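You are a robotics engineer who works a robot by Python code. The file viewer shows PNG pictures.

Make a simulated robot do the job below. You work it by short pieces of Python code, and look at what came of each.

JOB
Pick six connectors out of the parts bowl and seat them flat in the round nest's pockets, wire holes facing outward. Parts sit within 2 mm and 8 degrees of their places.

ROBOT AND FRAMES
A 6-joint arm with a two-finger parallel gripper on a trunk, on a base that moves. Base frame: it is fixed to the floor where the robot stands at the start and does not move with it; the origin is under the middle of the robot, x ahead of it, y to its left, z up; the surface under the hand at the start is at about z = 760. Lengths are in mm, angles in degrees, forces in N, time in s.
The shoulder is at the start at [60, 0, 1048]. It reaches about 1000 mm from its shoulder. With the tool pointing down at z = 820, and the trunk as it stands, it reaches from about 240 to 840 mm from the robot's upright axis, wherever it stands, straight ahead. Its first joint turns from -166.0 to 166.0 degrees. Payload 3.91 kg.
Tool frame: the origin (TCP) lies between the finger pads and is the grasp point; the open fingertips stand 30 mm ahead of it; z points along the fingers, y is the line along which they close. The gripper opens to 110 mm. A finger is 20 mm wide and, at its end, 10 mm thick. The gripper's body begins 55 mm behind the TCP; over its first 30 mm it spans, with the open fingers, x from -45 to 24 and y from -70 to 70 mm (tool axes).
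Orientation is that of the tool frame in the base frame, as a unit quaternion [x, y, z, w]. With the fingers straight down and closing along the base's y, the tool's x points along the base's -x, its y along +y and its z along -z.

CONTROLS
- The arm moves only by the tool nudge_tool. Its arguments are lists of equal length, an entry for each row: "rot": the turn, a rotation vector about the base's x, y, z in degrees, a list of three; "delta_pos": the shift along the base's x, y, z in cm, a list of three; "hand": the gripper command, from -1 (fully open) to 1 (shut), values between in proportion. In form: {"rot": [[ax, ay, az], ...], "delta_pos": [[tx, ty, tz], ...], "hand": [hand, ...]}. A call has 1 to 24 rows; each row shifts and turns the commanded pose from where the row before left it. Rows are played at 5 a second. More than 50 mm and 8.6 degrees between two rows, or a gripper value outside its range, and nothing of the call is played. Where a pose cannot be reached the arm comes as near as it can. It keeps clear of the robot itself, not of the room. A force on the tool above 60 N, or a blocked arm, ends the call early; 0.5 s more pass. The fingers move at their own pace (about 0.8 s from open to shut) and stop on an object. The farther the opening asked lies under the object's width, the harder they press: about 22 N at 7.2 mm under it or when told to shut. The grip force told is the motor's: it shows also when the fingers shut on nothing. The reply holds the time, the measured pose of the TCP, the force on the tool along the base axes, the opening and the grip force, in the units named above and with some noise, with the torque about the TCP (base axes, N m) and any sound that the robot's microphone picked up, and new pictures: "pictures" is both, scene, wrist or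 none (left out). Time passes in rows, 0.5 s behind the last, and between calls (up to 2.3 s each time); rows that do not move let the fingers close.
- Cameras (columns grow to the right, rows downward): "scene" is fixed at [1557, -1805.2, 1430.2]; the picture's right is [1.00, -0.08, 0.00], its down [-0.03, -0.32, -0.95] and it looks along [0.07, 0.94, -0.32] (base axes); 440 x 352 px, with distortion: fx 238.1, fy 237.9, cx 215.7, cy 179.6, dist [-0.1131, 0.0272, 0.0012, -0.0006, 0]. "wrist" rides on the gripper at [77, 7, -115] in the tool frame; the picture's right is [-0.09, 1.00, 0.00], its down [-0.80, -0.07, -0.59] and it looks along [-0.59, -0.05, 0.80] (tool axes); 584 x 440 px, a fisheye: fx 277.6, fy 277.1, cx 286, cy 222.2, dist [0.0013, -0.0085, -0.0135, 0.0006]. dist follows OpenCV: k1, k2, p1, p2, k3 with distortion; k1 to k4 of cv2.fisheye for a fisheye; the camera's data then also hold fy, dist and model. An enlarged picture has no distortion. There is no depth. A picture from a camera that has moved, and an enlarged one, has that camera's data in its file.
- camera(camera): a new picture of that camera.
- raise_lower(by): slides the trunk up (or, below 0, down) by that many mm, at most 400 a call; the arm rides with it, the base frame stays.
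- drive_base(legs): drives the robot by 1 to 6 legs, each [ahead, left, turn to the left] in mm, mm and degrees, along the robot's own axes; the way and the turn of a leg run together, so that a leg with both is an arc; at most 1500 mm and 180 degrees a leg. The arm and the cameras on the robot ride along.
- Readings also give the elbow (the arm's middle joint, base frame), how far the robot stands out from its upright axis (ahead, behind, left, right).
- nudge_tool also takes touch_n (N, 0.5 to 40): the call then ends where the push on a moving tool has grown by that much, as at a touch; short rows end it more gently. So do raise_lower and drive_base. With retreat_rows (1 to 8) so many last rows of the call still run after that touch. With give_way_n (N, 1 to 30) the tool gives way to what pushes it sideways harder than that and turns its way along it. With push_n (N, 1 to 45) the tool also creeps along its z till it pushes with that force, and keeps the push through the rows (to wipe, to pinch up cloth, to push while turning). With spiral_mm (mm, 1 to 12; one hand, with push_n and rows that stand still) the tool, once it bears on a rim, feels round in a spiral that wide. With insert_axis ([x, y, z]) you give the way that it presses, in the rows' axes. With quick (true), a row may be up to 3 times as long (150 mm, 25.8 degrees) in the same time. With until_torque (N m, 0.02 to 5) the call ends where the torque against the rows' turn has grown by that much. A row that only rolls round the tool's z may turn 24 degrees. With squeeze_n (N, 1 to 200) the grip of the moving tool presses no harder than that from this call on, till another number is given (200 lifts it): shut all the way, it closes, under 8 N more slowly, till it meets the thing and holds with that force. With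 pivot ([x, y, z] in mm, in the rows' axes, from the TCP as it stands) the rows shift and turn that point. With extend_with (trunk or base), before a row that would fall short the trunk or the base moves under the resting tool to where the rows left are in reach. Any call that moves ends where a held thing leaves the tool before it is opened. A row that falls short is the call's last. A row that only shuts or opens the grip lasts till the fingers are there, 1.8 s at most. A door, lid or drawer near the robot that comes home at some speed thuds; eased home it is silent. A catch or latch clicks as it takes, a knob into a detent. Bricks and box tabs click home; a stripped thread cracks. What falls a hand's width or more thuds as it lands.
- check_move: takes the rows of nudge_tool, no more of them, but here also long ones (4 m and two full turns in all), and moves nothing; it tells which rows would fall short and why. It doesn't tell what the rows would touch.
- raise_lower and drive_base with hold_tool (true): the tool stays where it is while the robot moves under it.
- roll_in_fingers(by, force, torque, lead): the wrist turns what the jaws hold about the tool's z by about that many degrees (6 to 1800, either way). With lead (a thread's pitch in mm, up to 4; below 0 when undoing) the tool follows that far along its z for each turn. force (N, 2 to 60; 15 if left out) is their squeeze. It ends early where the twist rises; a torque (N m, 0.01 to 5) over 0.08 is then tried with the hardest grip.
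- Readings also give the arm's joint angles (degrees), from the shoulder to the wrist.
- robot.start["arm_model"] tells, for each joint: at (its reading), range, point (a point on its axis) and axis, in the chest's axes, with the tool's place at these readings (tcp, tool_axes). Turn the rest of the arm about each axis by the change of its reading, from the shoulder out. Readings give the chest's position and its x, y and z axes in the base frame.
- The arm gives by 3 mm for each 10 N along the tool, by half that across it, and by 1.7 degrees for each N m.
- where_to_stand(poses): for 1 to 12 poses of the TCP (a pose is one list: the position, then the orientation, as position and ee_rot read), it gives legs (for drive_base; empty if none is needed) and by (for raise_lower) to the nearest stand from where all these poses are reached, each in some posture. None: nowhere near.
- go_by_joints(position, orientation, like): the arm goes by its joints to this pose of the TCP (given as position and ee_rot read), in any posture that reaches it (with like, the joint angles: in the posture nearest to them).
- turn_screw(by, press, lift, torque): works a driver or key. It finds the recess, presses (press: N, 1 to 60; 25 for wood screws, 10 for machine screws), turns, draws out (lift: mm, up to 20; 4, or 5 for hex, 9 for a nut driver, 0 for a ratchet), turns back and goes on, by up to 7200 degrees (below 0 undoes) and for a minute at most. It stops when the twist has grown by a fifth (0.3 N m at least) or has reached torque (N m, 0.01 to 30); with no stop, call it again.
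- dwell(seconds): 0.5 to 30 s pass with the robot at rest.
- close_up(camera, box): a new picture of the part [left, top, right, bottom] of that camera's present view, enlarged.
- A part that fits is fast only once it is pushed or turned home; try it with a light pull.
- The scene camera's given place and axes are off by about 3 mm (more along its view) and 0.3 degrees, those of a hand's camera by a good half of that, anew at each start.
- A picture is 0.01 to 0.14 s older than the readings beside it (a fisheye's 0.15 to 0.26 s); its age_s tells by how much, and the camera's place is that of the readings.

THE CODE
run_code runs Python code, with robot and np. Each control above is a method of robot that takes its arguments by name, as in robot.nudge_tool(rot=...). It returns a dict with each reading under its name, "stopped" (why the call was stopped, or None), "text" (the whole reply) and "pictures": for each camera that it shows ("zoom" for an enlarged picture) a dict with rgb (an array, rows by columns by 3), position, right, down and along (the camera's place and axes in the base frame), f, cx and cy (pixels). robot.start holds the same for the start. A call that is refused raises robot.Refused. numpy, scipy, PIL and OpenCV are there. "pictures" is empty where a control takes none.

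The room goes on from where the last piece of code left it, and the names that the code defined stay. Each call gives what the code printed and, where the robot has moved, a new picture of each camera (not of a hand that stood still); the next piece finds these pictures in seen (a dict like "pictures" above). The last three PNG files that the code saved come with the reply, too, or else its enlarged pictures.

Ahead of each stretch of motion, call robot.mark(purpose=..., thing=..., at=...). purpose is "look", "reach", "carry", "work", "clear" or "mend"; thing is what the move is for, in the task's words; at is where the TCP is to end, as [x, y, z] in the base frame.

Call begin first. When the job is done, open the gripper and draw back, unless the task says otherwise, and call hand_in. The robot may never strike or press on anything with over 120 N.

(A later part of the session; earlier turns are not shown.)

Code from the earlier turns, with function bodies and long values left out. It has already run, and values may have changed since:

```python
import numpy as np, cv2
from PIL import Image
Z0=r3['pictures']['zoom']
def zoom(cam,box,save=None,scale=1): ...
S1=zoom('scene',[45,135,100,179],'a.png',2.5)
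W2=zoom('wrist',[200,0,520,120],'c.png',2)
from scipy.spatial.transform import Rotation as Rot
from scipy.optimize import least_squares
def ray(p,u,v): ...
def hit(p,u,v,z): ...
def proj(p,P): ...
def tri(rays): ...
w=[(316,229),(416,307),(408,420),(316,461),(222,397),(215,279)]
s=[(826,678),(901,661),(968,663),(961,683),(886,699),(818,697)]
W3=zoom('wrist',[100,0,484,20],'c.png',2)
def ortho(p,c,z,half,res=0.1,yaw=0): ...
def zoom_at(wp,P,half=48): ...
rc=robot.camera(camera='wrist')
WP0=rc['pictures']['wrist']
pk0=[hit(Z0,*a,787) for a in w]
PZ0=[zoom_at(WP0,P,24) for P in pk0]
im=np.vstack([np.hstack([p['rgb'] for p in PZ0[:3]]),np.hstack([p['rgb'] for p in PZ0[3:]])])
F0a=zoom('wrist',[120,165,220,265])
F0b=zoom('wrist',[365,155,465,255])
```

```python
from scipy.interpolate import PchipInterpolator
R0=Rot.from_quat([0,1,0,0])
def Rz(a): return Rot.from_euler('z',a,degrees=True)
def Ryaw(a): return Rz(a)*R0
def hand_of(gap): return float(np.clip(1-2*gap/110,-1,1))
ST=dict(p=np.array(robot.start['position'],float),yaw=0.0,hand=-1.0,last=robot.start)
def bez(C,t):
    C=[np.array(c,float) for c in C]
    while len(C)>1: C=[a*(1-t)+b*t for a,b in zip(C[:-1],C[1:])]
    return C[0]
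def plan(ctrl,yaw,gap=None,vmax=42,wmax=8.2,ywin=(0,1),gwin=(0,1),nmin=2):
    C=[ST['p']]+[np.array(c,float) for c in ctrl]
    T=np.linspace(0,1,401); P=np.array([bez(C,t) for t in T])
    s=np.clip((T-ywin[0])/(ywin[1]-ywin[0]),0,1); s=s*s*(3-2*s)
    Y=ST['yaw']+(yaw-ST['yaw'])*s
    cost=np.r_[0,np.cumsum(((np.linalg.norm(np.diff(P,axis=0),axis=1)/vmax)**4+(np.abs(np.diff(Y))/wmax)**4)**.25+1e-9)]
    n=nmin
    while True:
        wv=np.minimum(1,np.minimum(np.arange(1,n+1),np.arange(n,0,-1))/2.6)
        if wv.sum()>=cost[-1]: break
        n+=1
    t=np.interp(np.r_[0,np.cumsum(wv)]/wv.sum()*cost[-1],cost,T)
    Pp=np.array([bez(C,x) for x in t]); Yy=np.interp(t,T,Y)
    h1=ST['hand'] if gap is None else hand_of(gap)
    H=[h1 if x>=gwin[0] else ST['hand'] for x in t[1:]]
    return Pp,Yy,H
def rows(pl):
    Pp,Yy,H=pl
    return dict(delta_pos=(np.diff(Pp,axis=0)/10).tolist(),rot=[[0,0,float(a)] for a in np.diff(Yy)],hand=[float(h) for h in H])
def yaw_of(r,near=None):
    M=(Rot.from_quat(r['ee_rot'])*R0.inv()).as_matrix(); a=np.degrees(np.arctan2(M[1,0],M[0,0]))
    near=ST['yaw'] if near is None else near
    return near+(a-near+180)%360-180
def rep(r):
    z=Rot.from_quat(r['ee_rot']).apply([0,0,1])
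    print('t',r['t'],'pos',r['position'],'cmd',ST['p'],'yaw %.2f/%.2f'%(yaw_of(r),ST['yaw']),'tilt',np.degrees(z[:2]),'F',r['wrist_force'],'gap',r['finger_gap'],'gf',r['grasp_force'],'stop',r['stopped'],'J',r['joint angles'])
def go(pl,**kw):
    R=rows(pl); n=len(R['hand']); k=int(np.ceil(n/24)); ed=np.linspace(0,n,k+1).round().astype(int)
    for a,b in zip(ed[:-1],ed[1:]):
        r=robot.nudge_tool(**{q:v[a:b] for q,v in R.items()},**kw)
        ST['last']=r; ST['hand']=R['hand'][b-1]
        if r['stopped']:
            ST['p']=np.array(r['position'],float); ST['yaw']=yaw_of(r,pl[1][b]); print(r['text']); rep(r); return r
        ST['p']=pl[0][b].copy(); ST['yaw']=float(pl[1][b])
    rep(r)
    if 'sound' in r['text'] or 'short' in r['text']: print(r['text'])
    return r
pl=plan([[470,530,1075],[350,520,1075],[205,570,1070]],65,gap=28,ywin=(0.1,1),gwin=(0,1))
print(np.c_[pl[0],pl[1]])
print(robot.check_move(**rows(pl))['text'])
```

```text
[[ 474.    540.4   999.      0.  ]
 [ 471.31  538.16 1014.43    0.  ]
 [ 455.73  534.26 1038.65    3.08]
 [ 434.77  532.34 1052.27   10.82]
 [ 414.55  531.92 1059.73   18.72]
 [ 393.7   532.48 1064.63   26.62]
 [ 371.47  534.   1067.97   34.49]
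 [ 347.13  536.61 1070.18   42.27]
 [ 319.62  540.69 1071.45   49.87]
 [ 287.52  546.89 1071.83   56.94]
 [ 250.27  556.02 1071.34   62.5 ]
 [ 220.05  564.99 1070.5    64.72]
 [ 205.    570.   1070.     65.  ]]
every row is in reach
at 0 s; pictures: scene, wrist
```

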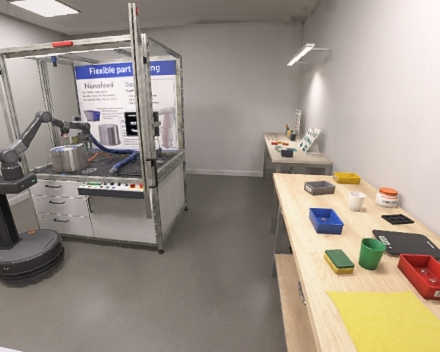

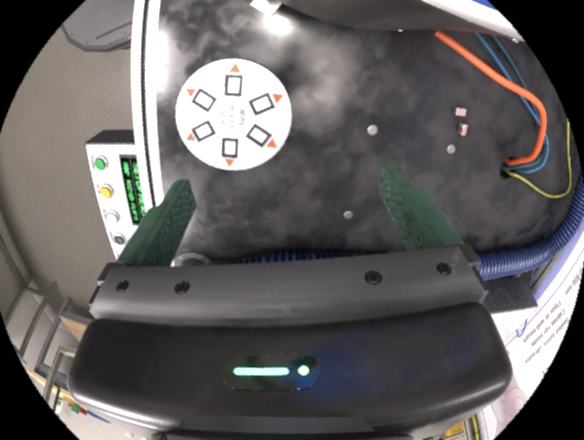

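```python
robot.mark(purpose='reach',thing='connector in the parts bowl',at=[205,570,1070])
r=go(pl)
print(r['text'])
WP1=robot.camera(camera='wrist')['pictures']['wrist']
B1=zoom('wrist',[130,0,450,270],'a.png',2)
```

```text
t 3.6 pos [205.3, 566.0, 1071.3] cmd [ 205.  570. 1070.] yaw 64.84/65.00 tilt [-0.04 -0.16] F [-0.3, 0.4, -0.4] gap 27.6 gf 0.0 stop None J [-82.0, 40.4, 0.0, 62.7, 0.1, 76.9, 17.2]
t: 3.6
position: [205.3, 566.0, 1071.3]
ee_rot: [-0.536, 0.844, -0.001, -0.001]
wrist_force: [-0.3, 0.4, -0.4]
moment: [-0.02, 0.02, 0.0]
finger_gap: 27.6
grasp_force: 0.0
joint angles: [-82.0, 40.4, 0.0, 62.7, 0.1, 76.9, 17.2]
elbow: [93.8, 239.7, 1406.1]
joints allow a turn about the tool's z of: [150.0, -190.0]
trunk travel left (down, up): [-463.0, 77.0]
robot x, y, heading: [0.4, 1.0, -0.1]
stands out: [280.0, 280.0, 617.0, 280.0]
chest position: [0.3, 1.7, 1048.3]
chest axes: [[1.0, 0.0, 0.0002], [0.0, 1.0, -0.002], [-0.0002, 0.002, 1.0]]
at 4 s; pictures: scene, wrist, a.png
```

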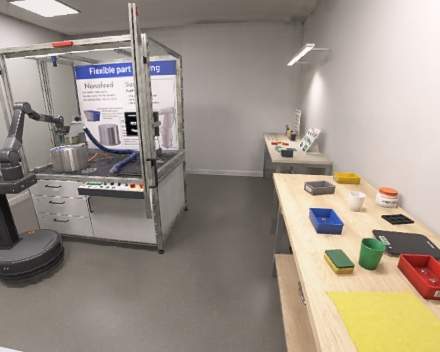

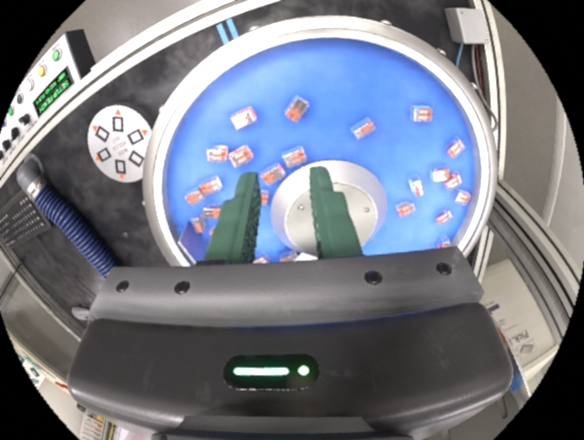

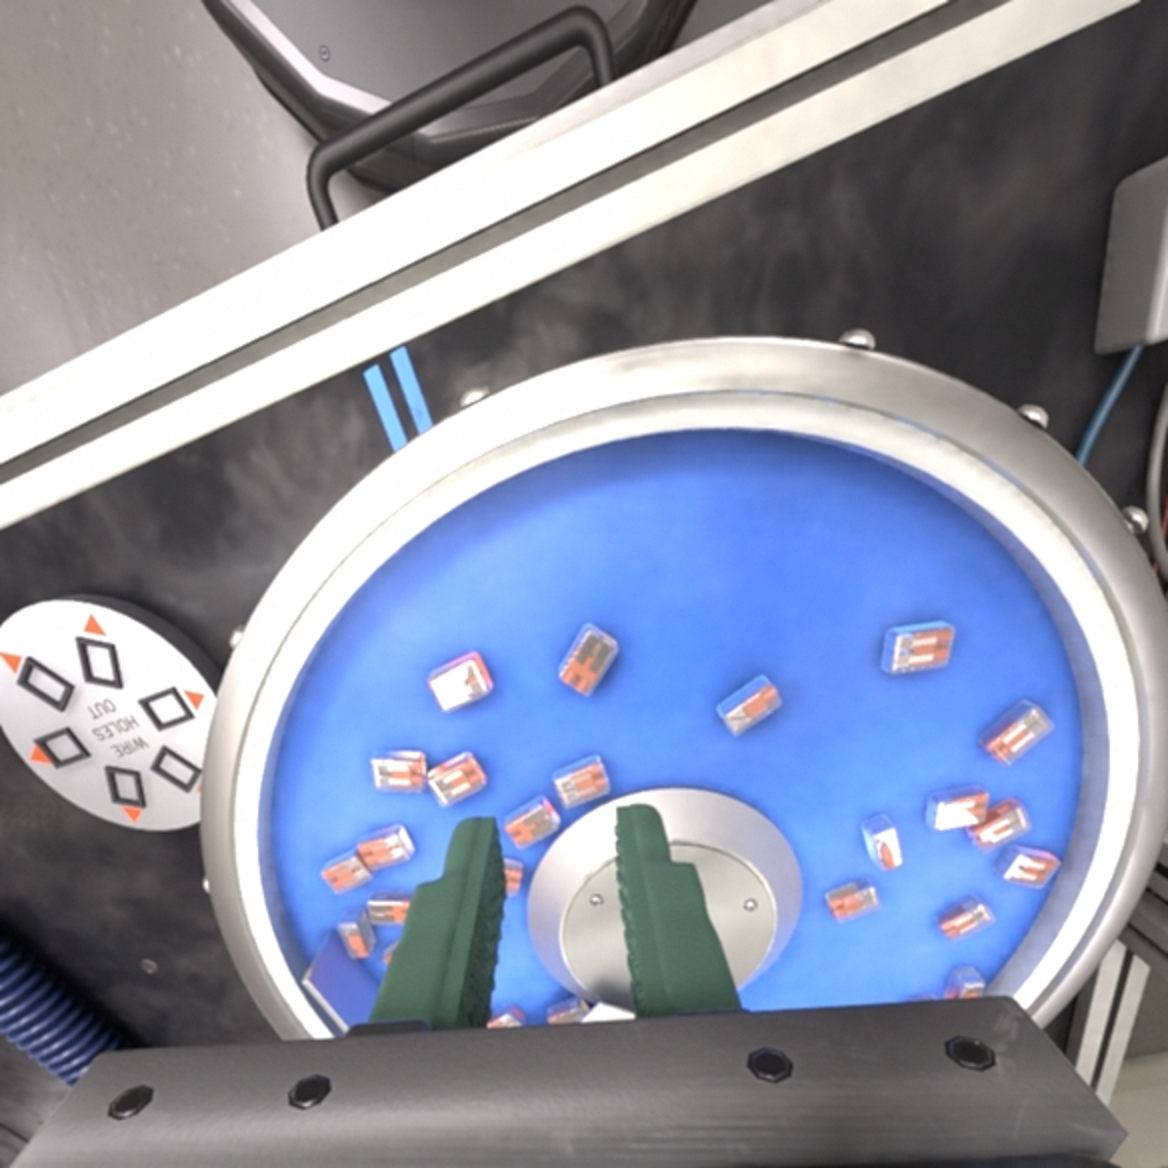

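```python
px=[(243,118),(297,109),(363,128),(422,114),(455,148),(217,154),(240,156),(294,156),(273,175),(210,186),(196,195),(441,176),(453,181),(463,198),(416,187),(405,209),(444,217),(212,213)]
Z1=[zoom('wrist',[u-24,v-24,u+24,v+24]) for u,v in px]
def sheet(ims,name,cols=3,labels=None):
    ims=[np.ascontiguousarray(i.copy()) for i in ims]
    for k,i in enumerate(ims):
        cv2.putText(i,str(labels[k] if labels else k),(8,30),cv2.FONT_HERSHEY_SIMPLEX,1,(0,0,0),2)
    while len(ims)%cols: ims.append(np.zeros_like(ims[0]))
    Image.fromarray(np.vstack([np.hstack(ims[k:k+cols]) for k in range(0,len(ims),cols)])).save(name)
def crop(p,h=190,s=1.5): 
    c=p['rgb'][292-h:292+h,292-h:292+h]; return cv2.resize(c,None,fx=s,fy=s,interpolation=cv2.INTER_CUBIC)
for n,k in zip('abc',(0,6,12)):
    sheet([crop(p) for p in Z1[k:k+6]],n+'.png',labels=list(range(k,k+6)))
N1=zoom('wrist',[78,100,162,184])
print([p['position'] for p in Z1[:3]],N1['position'],WP1['position'])
```

```text
[array([ 165.7,  500.6, 1186.3]), array([ 165.7,  500.6, 1186.3]), array([ 165.7,  500.6, 1186.3])] [ 165.7  500.6 1186.3] [ 165.7  500.6 1186.3]
at 4 s; pictures: a.png, b.png, c.png
```

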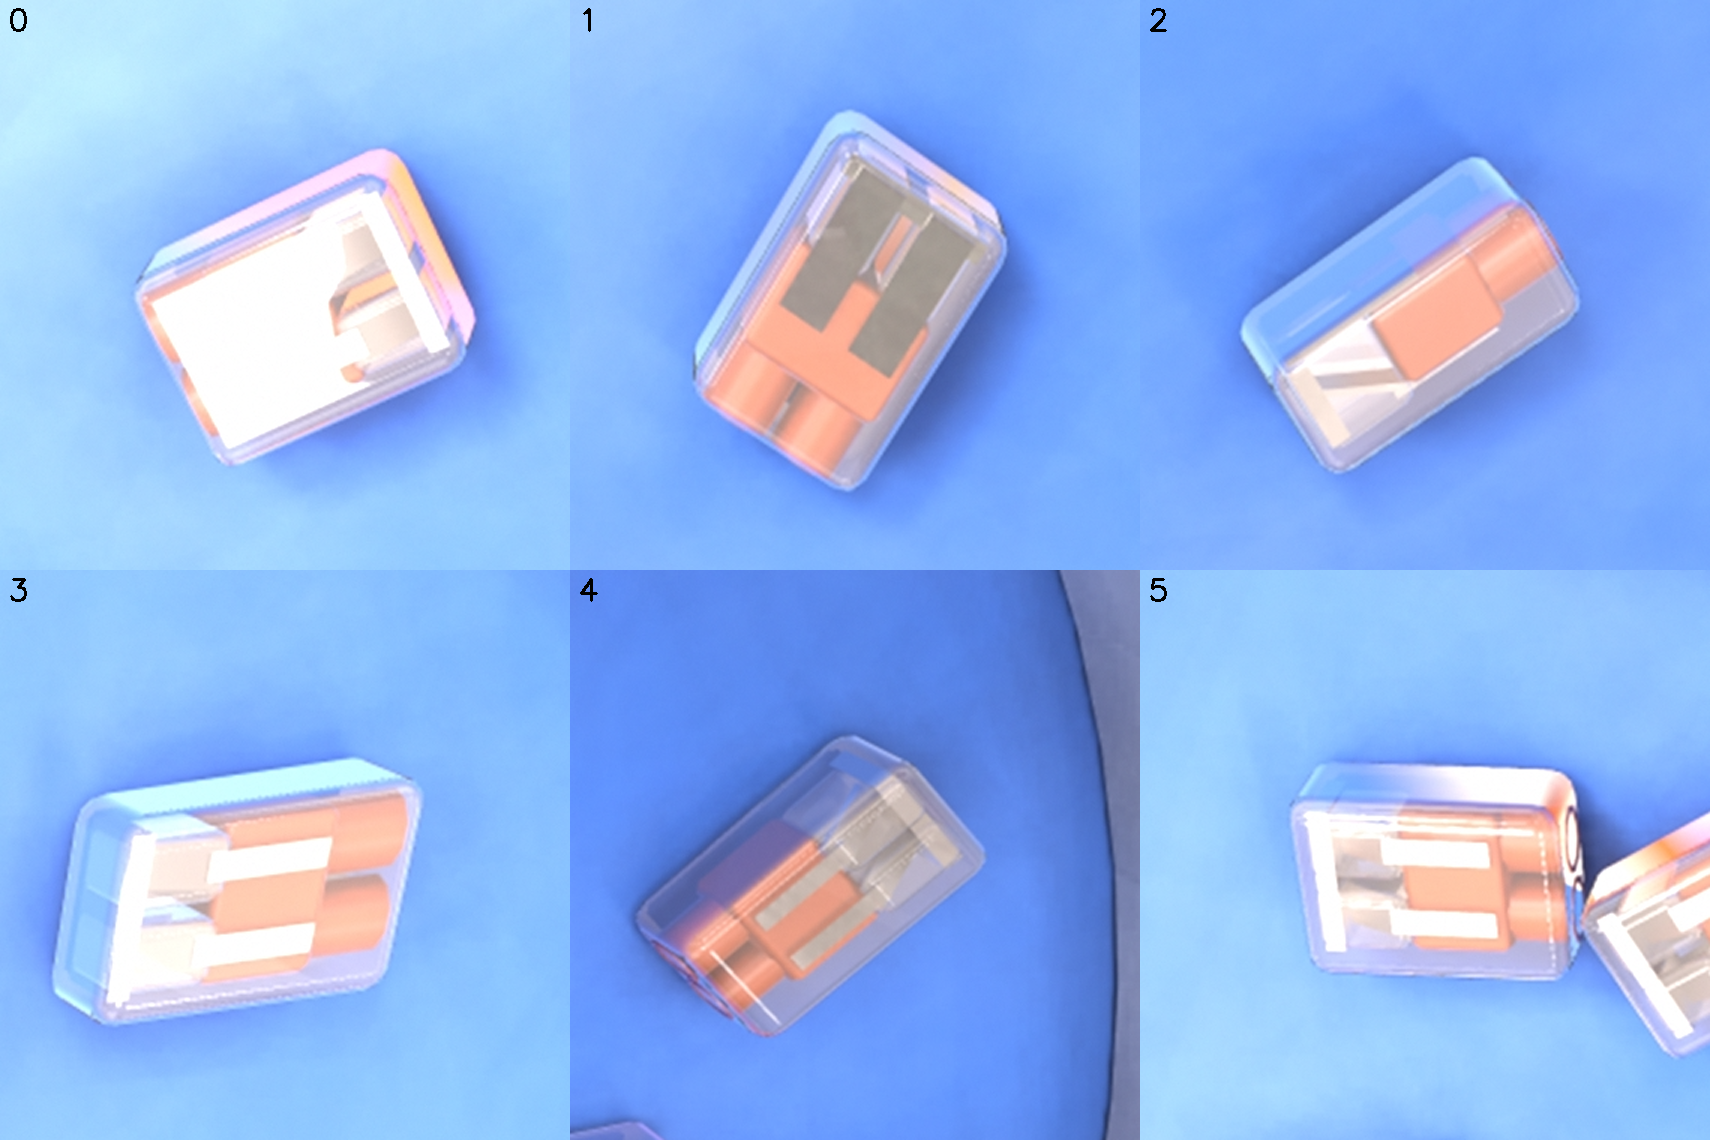

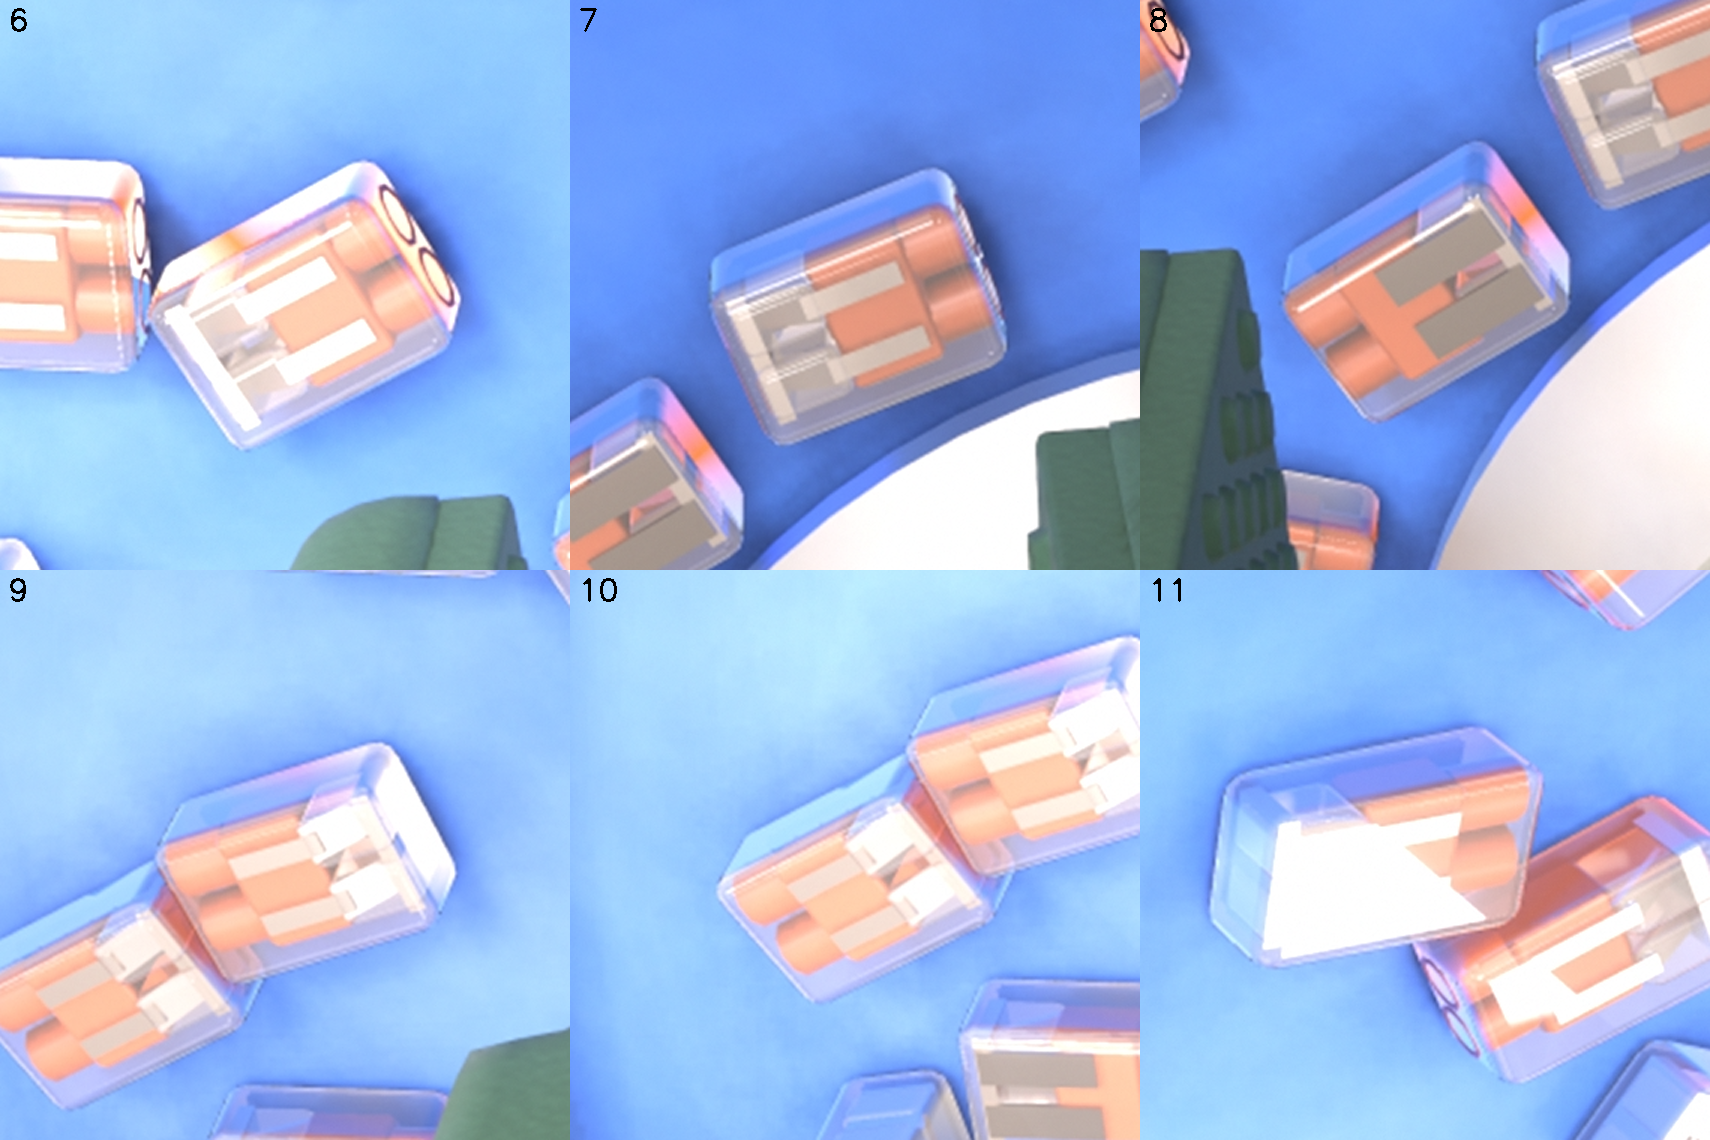

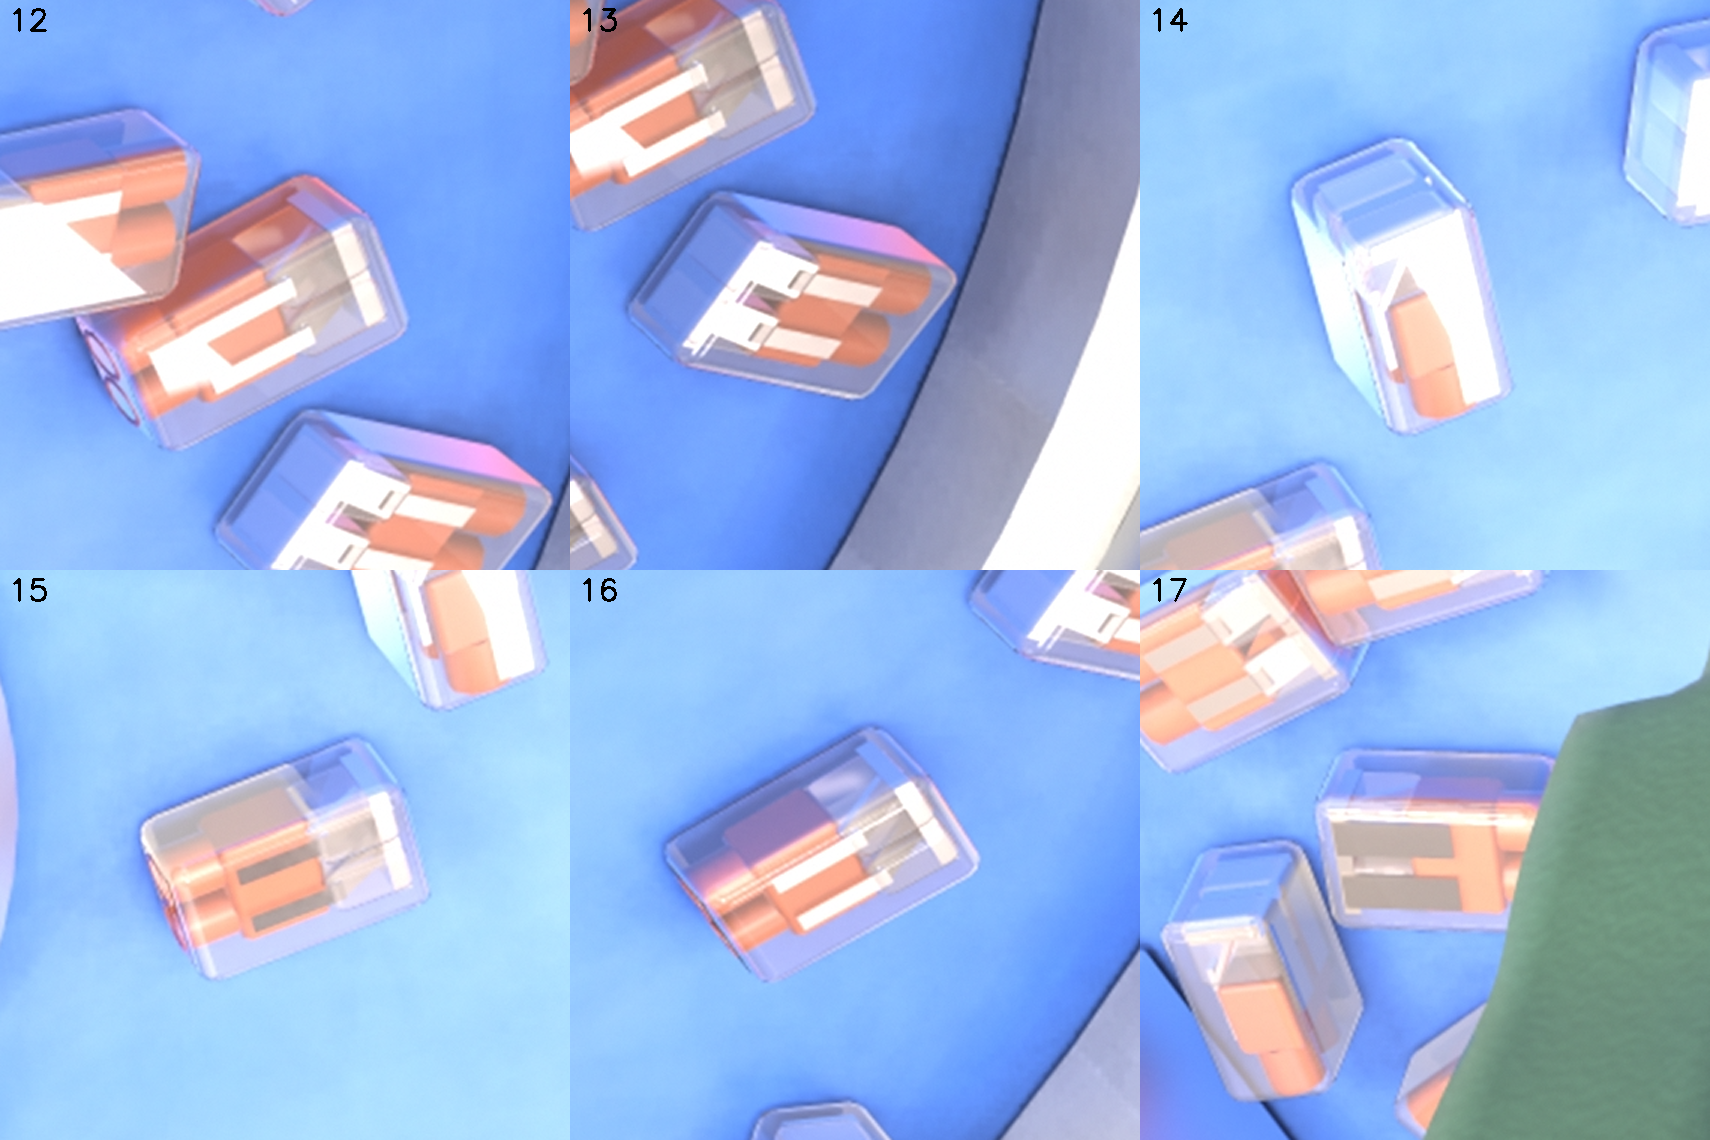

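```python
def toolcam(p,r):
    R=Rot.from_quat(r['ee_rot']).inv()
    q=dict(p); q['position']=R.apply(p['position']-np.array(r['position']))
    for k in('right','down','along'): q[k]=R.apply(p[k])
    return q
np.set_printoptions(precision=4,suppress=True)
t0=toolcam(F0a,robot.start); t1=toolcam(N1,r)
for t in (t0,t1): print([t[k] for k in('position','right','down','along')])
np.set_printoptions(precision=2,suppress=True)
F1=zoom('wrist',[235,150,335,250],'a.png',2)
def hity(p,u,v,y):
    o,d=ray(p,u,v); return o+d*(y-o[1])/d[1]
ta=toolcam(F0a,robot.start); tb=toolcam(F0b,robot.start)
print(hity(ta,422,121,-55.1),hity(ta,467,255,-55.1),hity(ta,323,551,-55.1))
print(hity(tb,667-584,114,55.1),hity(tb,651-584,250,55.1),hity(tb,798-584,521,55.1))
print('wiper',tri([ray(W2,418/2,120/2),ray(B1,303/2,982/2)]))
print('screw',tri([ray(W2,143/2,188/2),ray(B1,236/2,638/2)]))
def triangles(p):
    a=p['rgb'].astype(np.float32); s=a[...,0]-a[...,2]
    m=((s>70)&(a[...,0]>150)).astype(np.uint8)
    n,l,st,ce=cv2.connectedComponentsWithStats(m); out=[]
    for k in range(1,n):
        x,y,w_,h_,A=st[k]
        if A<120 or x<2 or y<2 or x+w_>581 or y+h_>581: continue
        pts=np.argwhere(l==k)[:,::-1].astype(np.float32)
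        ar,T=cv2.minEnclosingTriangle(pts[None])
        if A/ar<0.9: continue
        mk=cv2.dilate((l==k).astype(np.uint8),np.ones((5,5),np.uint8))>0
        wgt=np.clip((s/np.median(s[l==k])-0.2)/0.6,0,1)*mk
        ys,xs=np.nonzero(wgt); 
        d=np.outer((xs-p['cx'])/p['f'],p['right'])+np.outer((ys-p['cy'])/p['f'],p['down'])+p['along']
        ww=wgt[ys,xs]/np.abs(d[:,2])**3
        e=d/-d[:,2:3]; c=(e*ww[:,None]).sum(0)/ww.sum()
        out.append((proj(p,p['position']+c)[0],ww.sum()/p['f']**2*(p['position'][2]-785)**2))
    return out
for p in (Z0,N1):
    print([(hit(p,*c,785)[:2],round(float(a),1)) for c,a in triangles(p)])
Image.fromarray(ortho(B1,[212,650],968,180,0.3)).save('b.png')
Image.fromarray(N1['rgb']).save('c.png')
```

```text
[array([  75.6293,    6.9707, -114.5631]), array([-0.0878,  0.9961, -0.0011]), array([-0.801 , -0.0712, -0.5945]), array([-0.5922, -0.0513,  0.8041])]
[array([  76.3486,    7.9634, -114.7946]), array([-0.0896,  0.996 , -0.0008]), array([-0.8002, -0.0725, -0.5953]), array([-0.5929, -0.0528,  0.8035])]
[ 10.01 -55.1   23.25] [ -8.85 -55.1   23.08] [ -8.9  -55.1  -28.25]
[ 9.47 55.1  24.32] [-9.2  55.1  23.42] [ -9.77  55.1  -27.67]
wiper (array([341.57, 588.6 , 990.92]), [np.float64(4.2752612019390295), np.float64(4.275261201939115)])
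screw (array([307.5 , 512.53, 911.6 ]), [np.float64(30.589962254956607), np.float64(30.589962254956895)])
[(array([417.95, 487.28]), 78.5), (array([436.16, 429.6 ]), 78.1), (array([458.67, 532.02]), 81.4), (array([495.43, 416.65]), 78.0), (array([517.87, 519.11]), 84.9), (array([536.11, 461.42]), 80.1)]
[(array([438.7 , 426.81]), 82.8), (array([497.77, 413.86]), 83.9), (array([420.5 , 484.51]), 81.9), (array([538.37, 458.42]), 84.4), (array([520.08, 516.09]), 85.8)]
at 4 s; pictures: a.png, b.png, c.png
```

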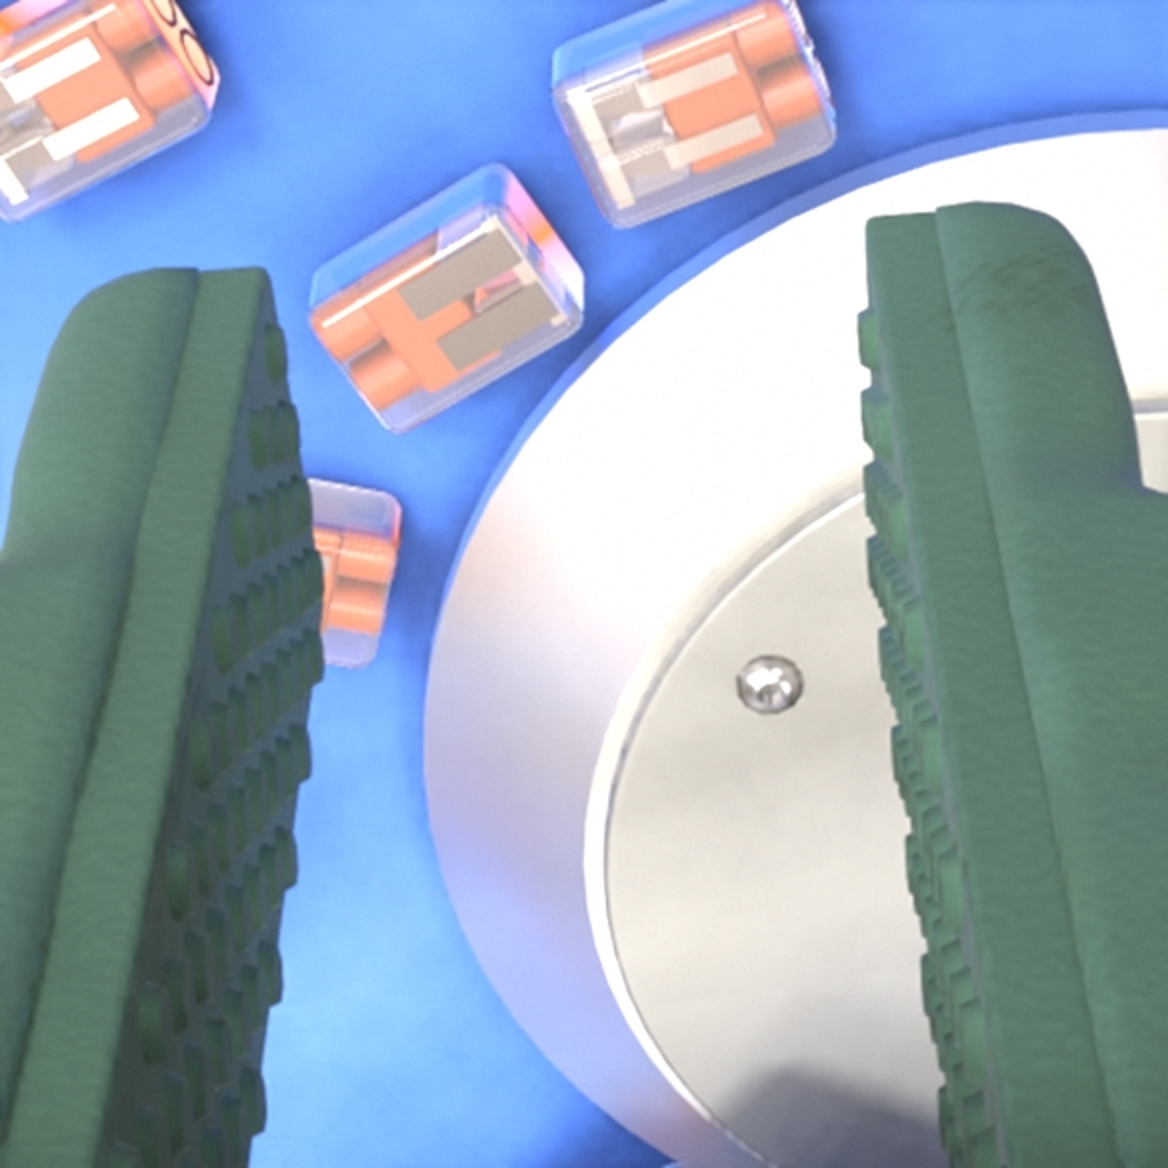

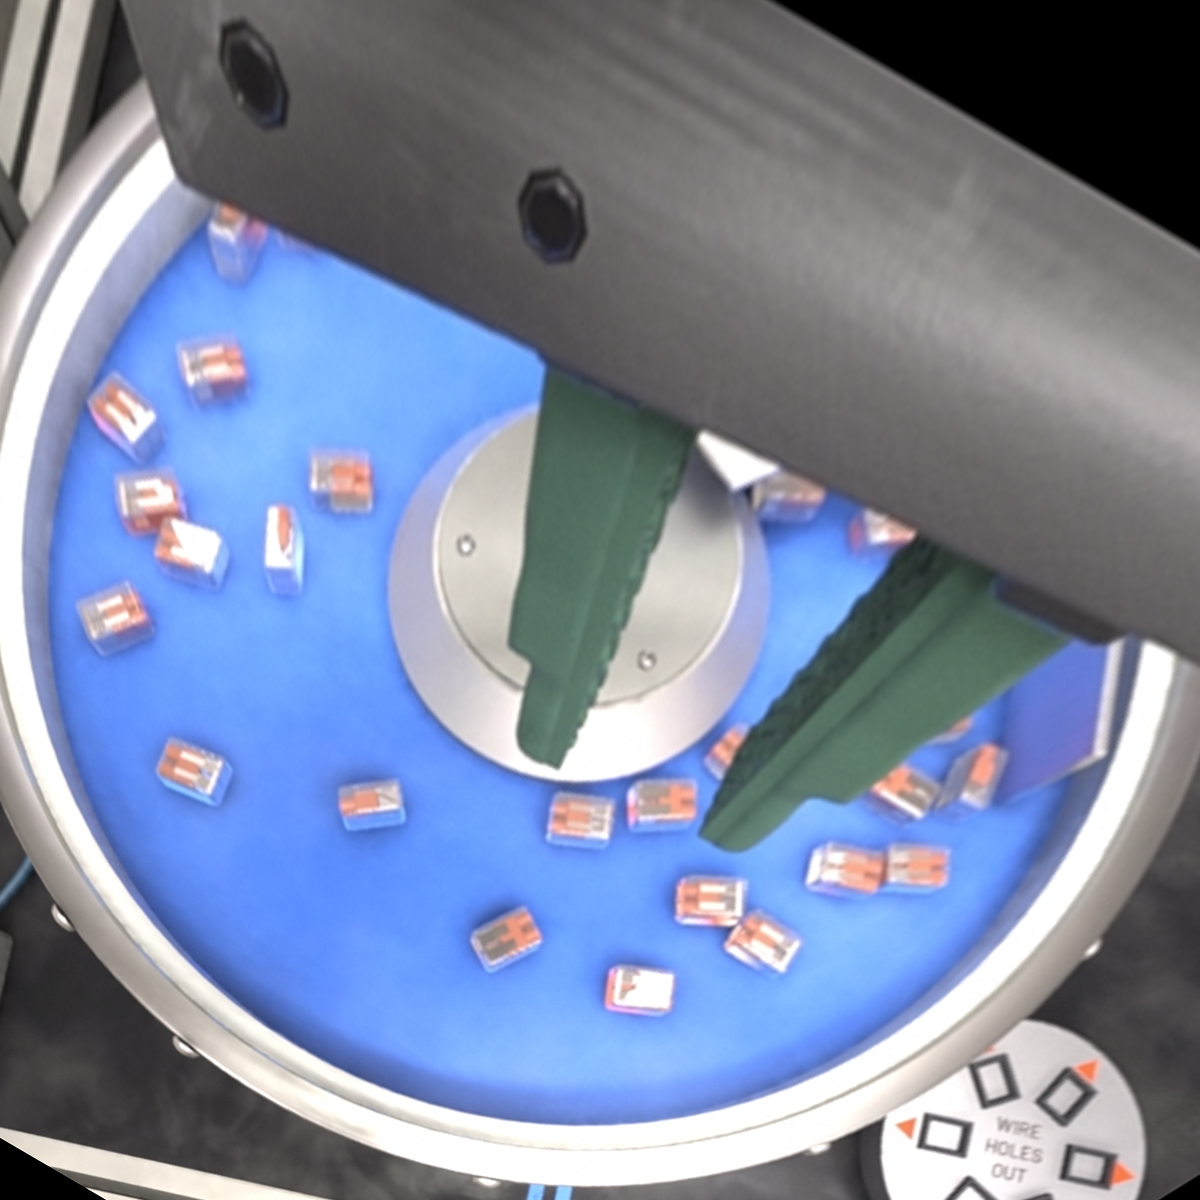

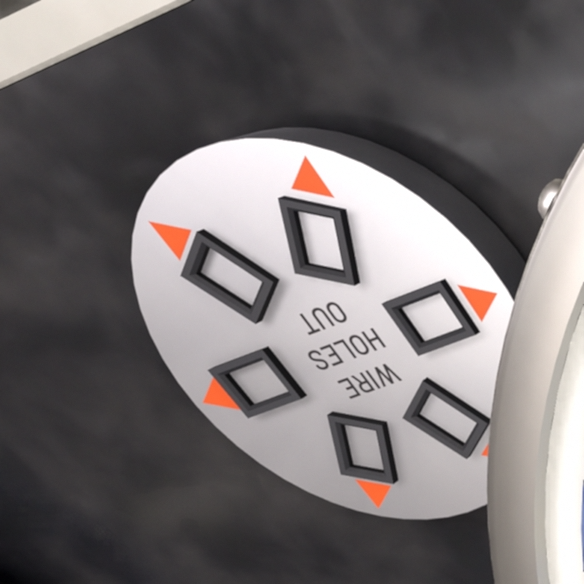

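```python
CT=dict(position=np.array([77,7,-115.]),right=(t0['right']+t1['right'])/2,down=(t0['down']+t1['down'])/2,along=(t0['along']+t1['along'])/2)
def tc(p): q=dict(p); q.update(CT); return q
def sh(rr,dy): return rr[0]+np.array([0,dy,0]),rr[1]
print('L',tri([sh(ray(tc(F0a),422,121),55.0),sh(ray(tc(F1),264.5/2,267.5/2),13.9)]))
print('R',tri([sh(ray(tc(F0b),83,114),-55.0),sh(ray(tc(F1),867.5/2,217.5/2),-13.9)]))
print('wiper',tri([ray(W2,418/2,120/2),ray(B1,*proj(B1,[212+(1000-600)*.3,650-(805-600)*.3,968])[0])]))
print('screw',tri([ray(W2,143/2,188/2),ray(B1,204/2,885/2)]))
T0=triangles(Z0);T1=triangles(N1)
for i,j in ((0,2),(1,0),(3,1),(5,3),(4,4)): print(tri([ray(Z0,*T0[i][0]),ray(N1,*T1[j][0])]))
for k,(u,v) in {3:(297,313),4:(215,305),16:(398,258),15:(340,277),7:(415,318),8:(460,314)}.items():
    print(k,hit(WP1,*px[k],968),proj(S1,hit(WP1,*px[k],968))*2.5,proj(S1,hit(WP1,*px[k],960))*2.5)
print(robot.camera(camera='wrist').keys())
Wz=zoom('wrist',[160,205,230,275],'a.png',1.5)
S4=zoom('scene',[40,112,100,160],'b.png',2.5)
```

```text
L (array([10.29, -1.18, 25.02]), [np.float64(0.0072364081838402865), np.float64(0.007236408183863914)])
R (array([10.13,  0.51, 25.26]), [np.float64(0.07016892505774246), np.float64(0.07016892505772103)])
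wiper (array([332.44, 589.87, 967.7 ]), [np.float64(1.1779216284324774), np.float64(1.1779216284324672)])
screw (array([343.23, 543.  , 987.26]), [np.float64(1.8041034062398738), np.float64(1.8041034062400065)])
(array([418.2 , 486.17, 787.71]), [np.float64(1.6230582773659878), np.float64(1.6230582773660145)])
(array([436.42, 428.73, 787.13]), [np.float64(1.596690804753456), np.float64(1.596690804753272)])
(array([495.69, 415.6 , 786.32]), [np.float64(1.5374131216647242), np.float64(1.5374131216646567)])
(array([536.35, 460.08, 786.1 ]), [np.float64(1.6541607860414211), np.float64(1.6541607860414858)])
(array([517.62, 517.63, 787.07]), [np.float64(1.705588507715258), np.float64(1.7055885077151405)])
3 [ 89.64 599.04 968.  ] [[195.96 320.82]] [[197.9  333.89]]
4 [ 66.55 644.64 968.  ] [[201.21 305.27]] [[203.29 317.58]]
16 [ 95.67 719.67 968.  ] [[331.08 279.11]] [[337.3  290.19]]
15 [135.32 685.5  968.  ] [[369.86 289.43]] [[377.43 300.99]]
7 [205.95 582.78 968.  ] [[400.19 323.42]] [[409.11 336.61]]
8 [230.75 589.27 968.  ] [[453.64 320.36]] [[464.35 333.41]]
dict_keys(['stopped', 'text', 'taken', 'pictures'])
at 4 s; pictures: a.png, b.png
```

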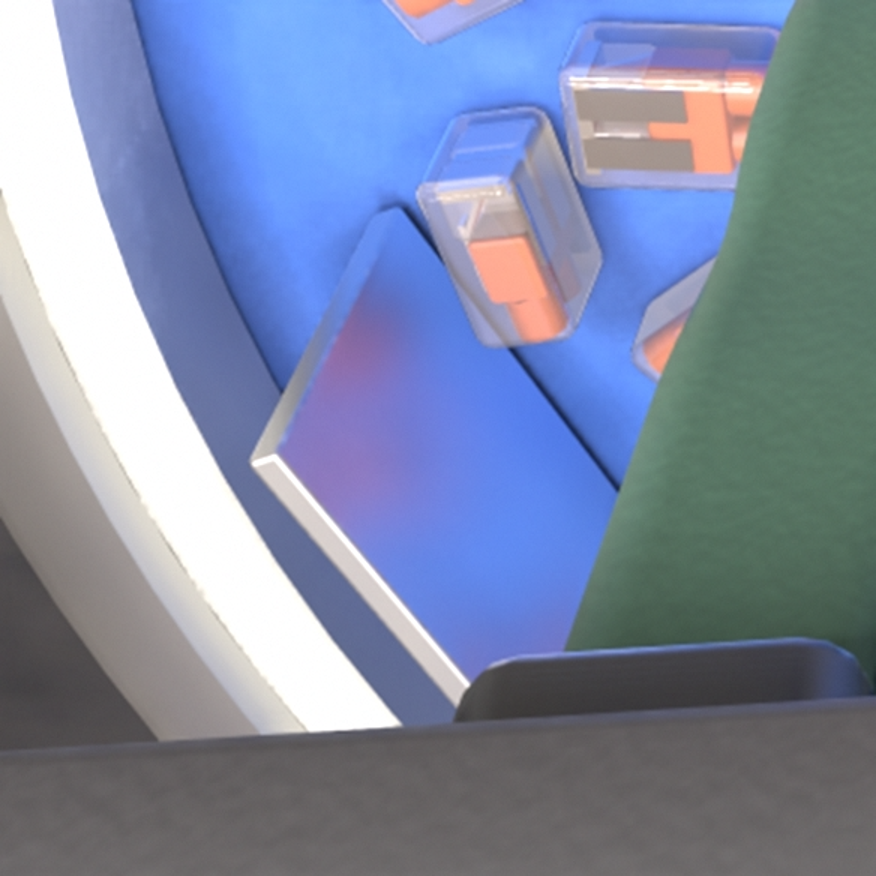

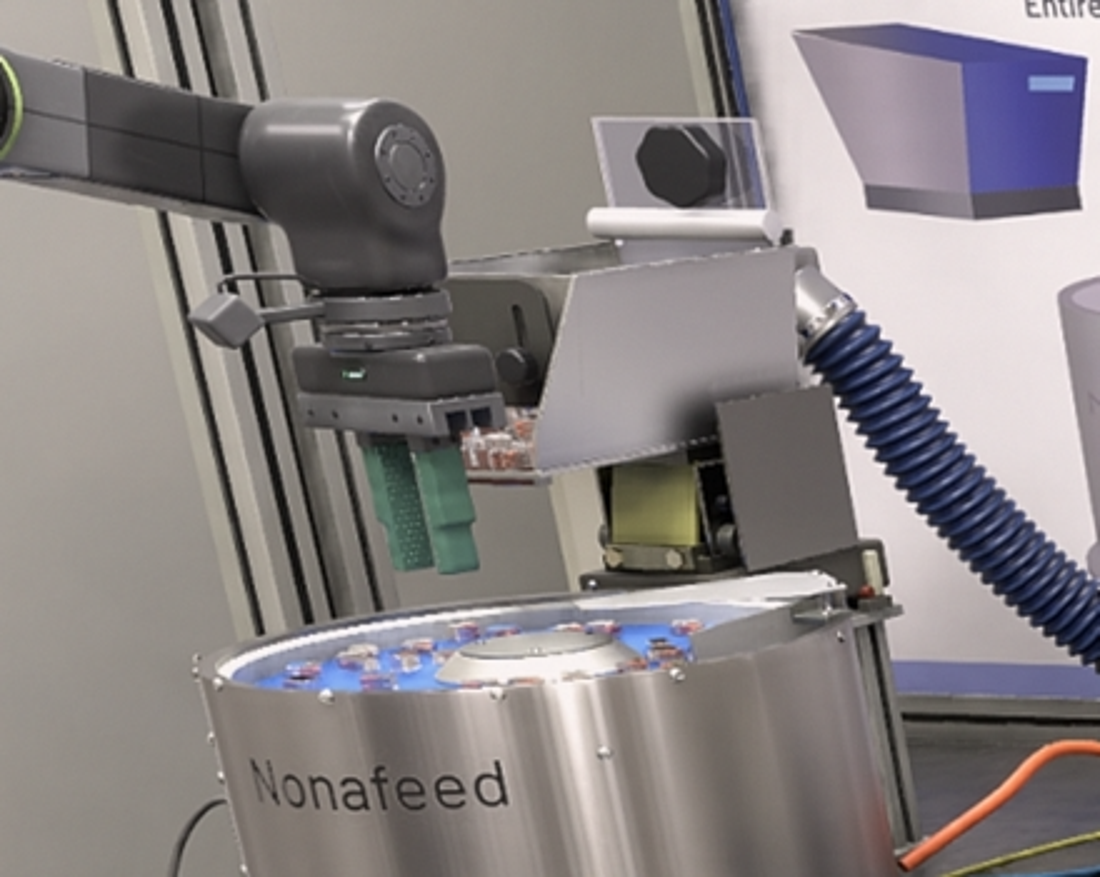

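```python
from scipy.spatial import ConvexHull
from scipy.ndimage import map_coordinates
_s=np.random.RandomState(0).randn(300,3); _s/=np.linalg.norm(_s,axis=1)[:,None]; _s=np.vstack([_s,np.eye(3),-np.eye(3)])
SG=np.array([[a,b,c] for a in(-1,1) for b in(-1,1) for c in(-1,1)])
def boxpts(c,R,D):
    L,W,H,rr=D
    K=SG*(np.array([L,W,H])/2-rr)
    return R.apply((K[:,None]+_s[None]*rr).reshape(-1,3))+c
def contour(p,c,R,D,n=90):
    uv=proj(p,boxpts(c,R,D)); h=uv[ConvexHull(uv).vertices]; h=np.vstack([h,h[:1]])
    d=np.diff(h,axis=0); l=np.linalg.norm(d,axis=1); s=np.r_[0,np.cumsum(l)]
    t=np.linspace(0,s[-1],n,endpoint=False); i=np.searchsorted(s,t,side='right')-1
    return h[i]+d[i]*((t-s[i])/l[i])[:,None],np.stack([d[i,1],-d[i,0]],1)/l[i,None]
def gradmag(p):
    if 'g' not in p:
        a=cv2.GaussianBlur(p['rgb'].astype(np.float32),(0,0),0.8)
        p['g']=np.sqrt((cv2.Sobel(a,cv2.CV_32F,1,0)**2+cv2.Sobel(a,cv2.CV_32F,0,1)**2).sum(2))/8
    return p['g']
def edges(p,c,R,D,w,th=5):
    P,N=contour(p,c,R,D); g=gradmag(p); t=np.arange(w,-w-.01,-0.5); E=[];NN=[]
    for a,n in zip(P,N):
        q=a+t[:,None]*n; v=map_coordinates(g,[q[:,1],q[:,0]],order=1)
        if v[0]>th: continue
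        k=np.argmax(v>th)
        if v[k]<=th: continue
        while k+1<len(v) and v[k+1]>v[k]: k+=1
        E.append(q[k]);NN.append(n)
    return np.array(E),np.array(NN)
def resid(p,c,R,D,E):
    uv=proj(p,boxpts(c,R,D)); eq=ConvexHull(uv).equations
    return (E@eq[:,:2].T+eq[:,2]).max(1)
DIM=[18.5,12,8.5,1.0]; ZD=967.
def fitpart(p,q,zd=None,ws=(16,10,6,4)):
    zd=ZD if zd is None else zd; q=np.array(q,float)
    for w_ in ws:
        E,_=edges(p,np.r_[q[:2],zd+DIM[2]/2],Rz(q[2]),DIM,w_)
        f=least_squares(lambda q:resid(p,np.r_[q[:2],zd+DIM[2]/2],Rz(q[2]),DIM,E),q,loss='soft_l1',f_scale=1.0); q=f.x
    return q,E,np.median(np.abs(f.fun))
def draw(p,c,R,D=None,E=None,im=None,col=(0,255,0)):
    D=DIM if D is None else D
    im=np.ascontiguousarray(p['rgb'].copy()) if im is None else im
    P,_=contour(p,c,R,D,200); cv2.polylines(im,[(P*16).astype(np.int32)],True,col,1,cv2.LINE_AA,4)
    a=proj(p,[c+R.apply([0,0,D[2]/2]),c+R.apply([D[0]/2+3,0,D[2]/2])]).astype(int); cv2.arrowedLine(im,tuple(map(int,a[0])),tuple(map(int,a[1])),(0,0,0),1)
    if E is not None:
        for e in E: cv2.circle(im,(int(round(e[0])),int(round(e[1]))),1,(255,0,0),-1)
    return im
h0={0:-3,1:28,3:155,4:20,5:152,6:180,7:175,8:182,9:0,10:0,15:0,16:12,11:155,12:5}
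PQ={};PE={}
for k,h in h0.items():
    q,E,e=fitpart(Z1[k],np.r_[hit(WP1,*px[k],971)[:2],h],ws=(20,14,10)); PQ[k]=q;PE[k]=E
ks=[0,1,3,4,7,15,16]
for it in range(3):
    f=least_squares(lambda x:np.concatenate([resid(Z1[k],np.r_[x[4+3*i:6+3*i],ZD+x[2]/2],Rz(x[6+3*i]),x[:4],PE[k]) for i,k in enumerate(ks)]),np.r_[DIM,np.concatenate([PQ[k] for k in ks])],loss='soft_l1')
    DIM=list(f.x[:4]); print(f.x[:4],np.median(np.abs(f.fun)))
    for k in h0: PQ[k],PE[k],e=fitpart(Z1[k],PQ[k],ws=(8,5))
for k in PQ: print(k,PQ[k])
sel=[0,1,3,4,5,6,9,10,15]
sheet([draw(Z1[k],np.r_[PQ[k][:2],ZD+DIM[2]/2],Rz(PQ[k][2]),E=PE[k])[100:484,100:484] for k in sel],'a.png',labels=sel)
```

```text
[18.14 12.52  9.68  1.76] 0.5437500692277126
[18.03 12.49  9.49  1.6 ] 0.4944658033264169
[18.01 12.47  9.6   1.64] 0.427851389990451
0 [222.79 532.47  -7.43]
1 [183.46 547.42  27.54]
3 [ 91.69 596.79 157.86]
4 [ 68.54 641.88  22.6 ]
5 [259.34 546.27 147.1 ]
6 [243.71 558.99 177.15]
7 [205.44 582.32 172.7 ]
8 [229.22 586.95 182.34]
9 [283.37 567.68 -12.17]
10 [302.47 568.38  -2.43]
15 [134.73 682.66  -2.32]
16 [ 97.42 715.13  12.11]
11 [ 90.85 660.95 162.83]
12 [ 78.96 676.43   7.53]
at 4 s; pictures: a.png
```

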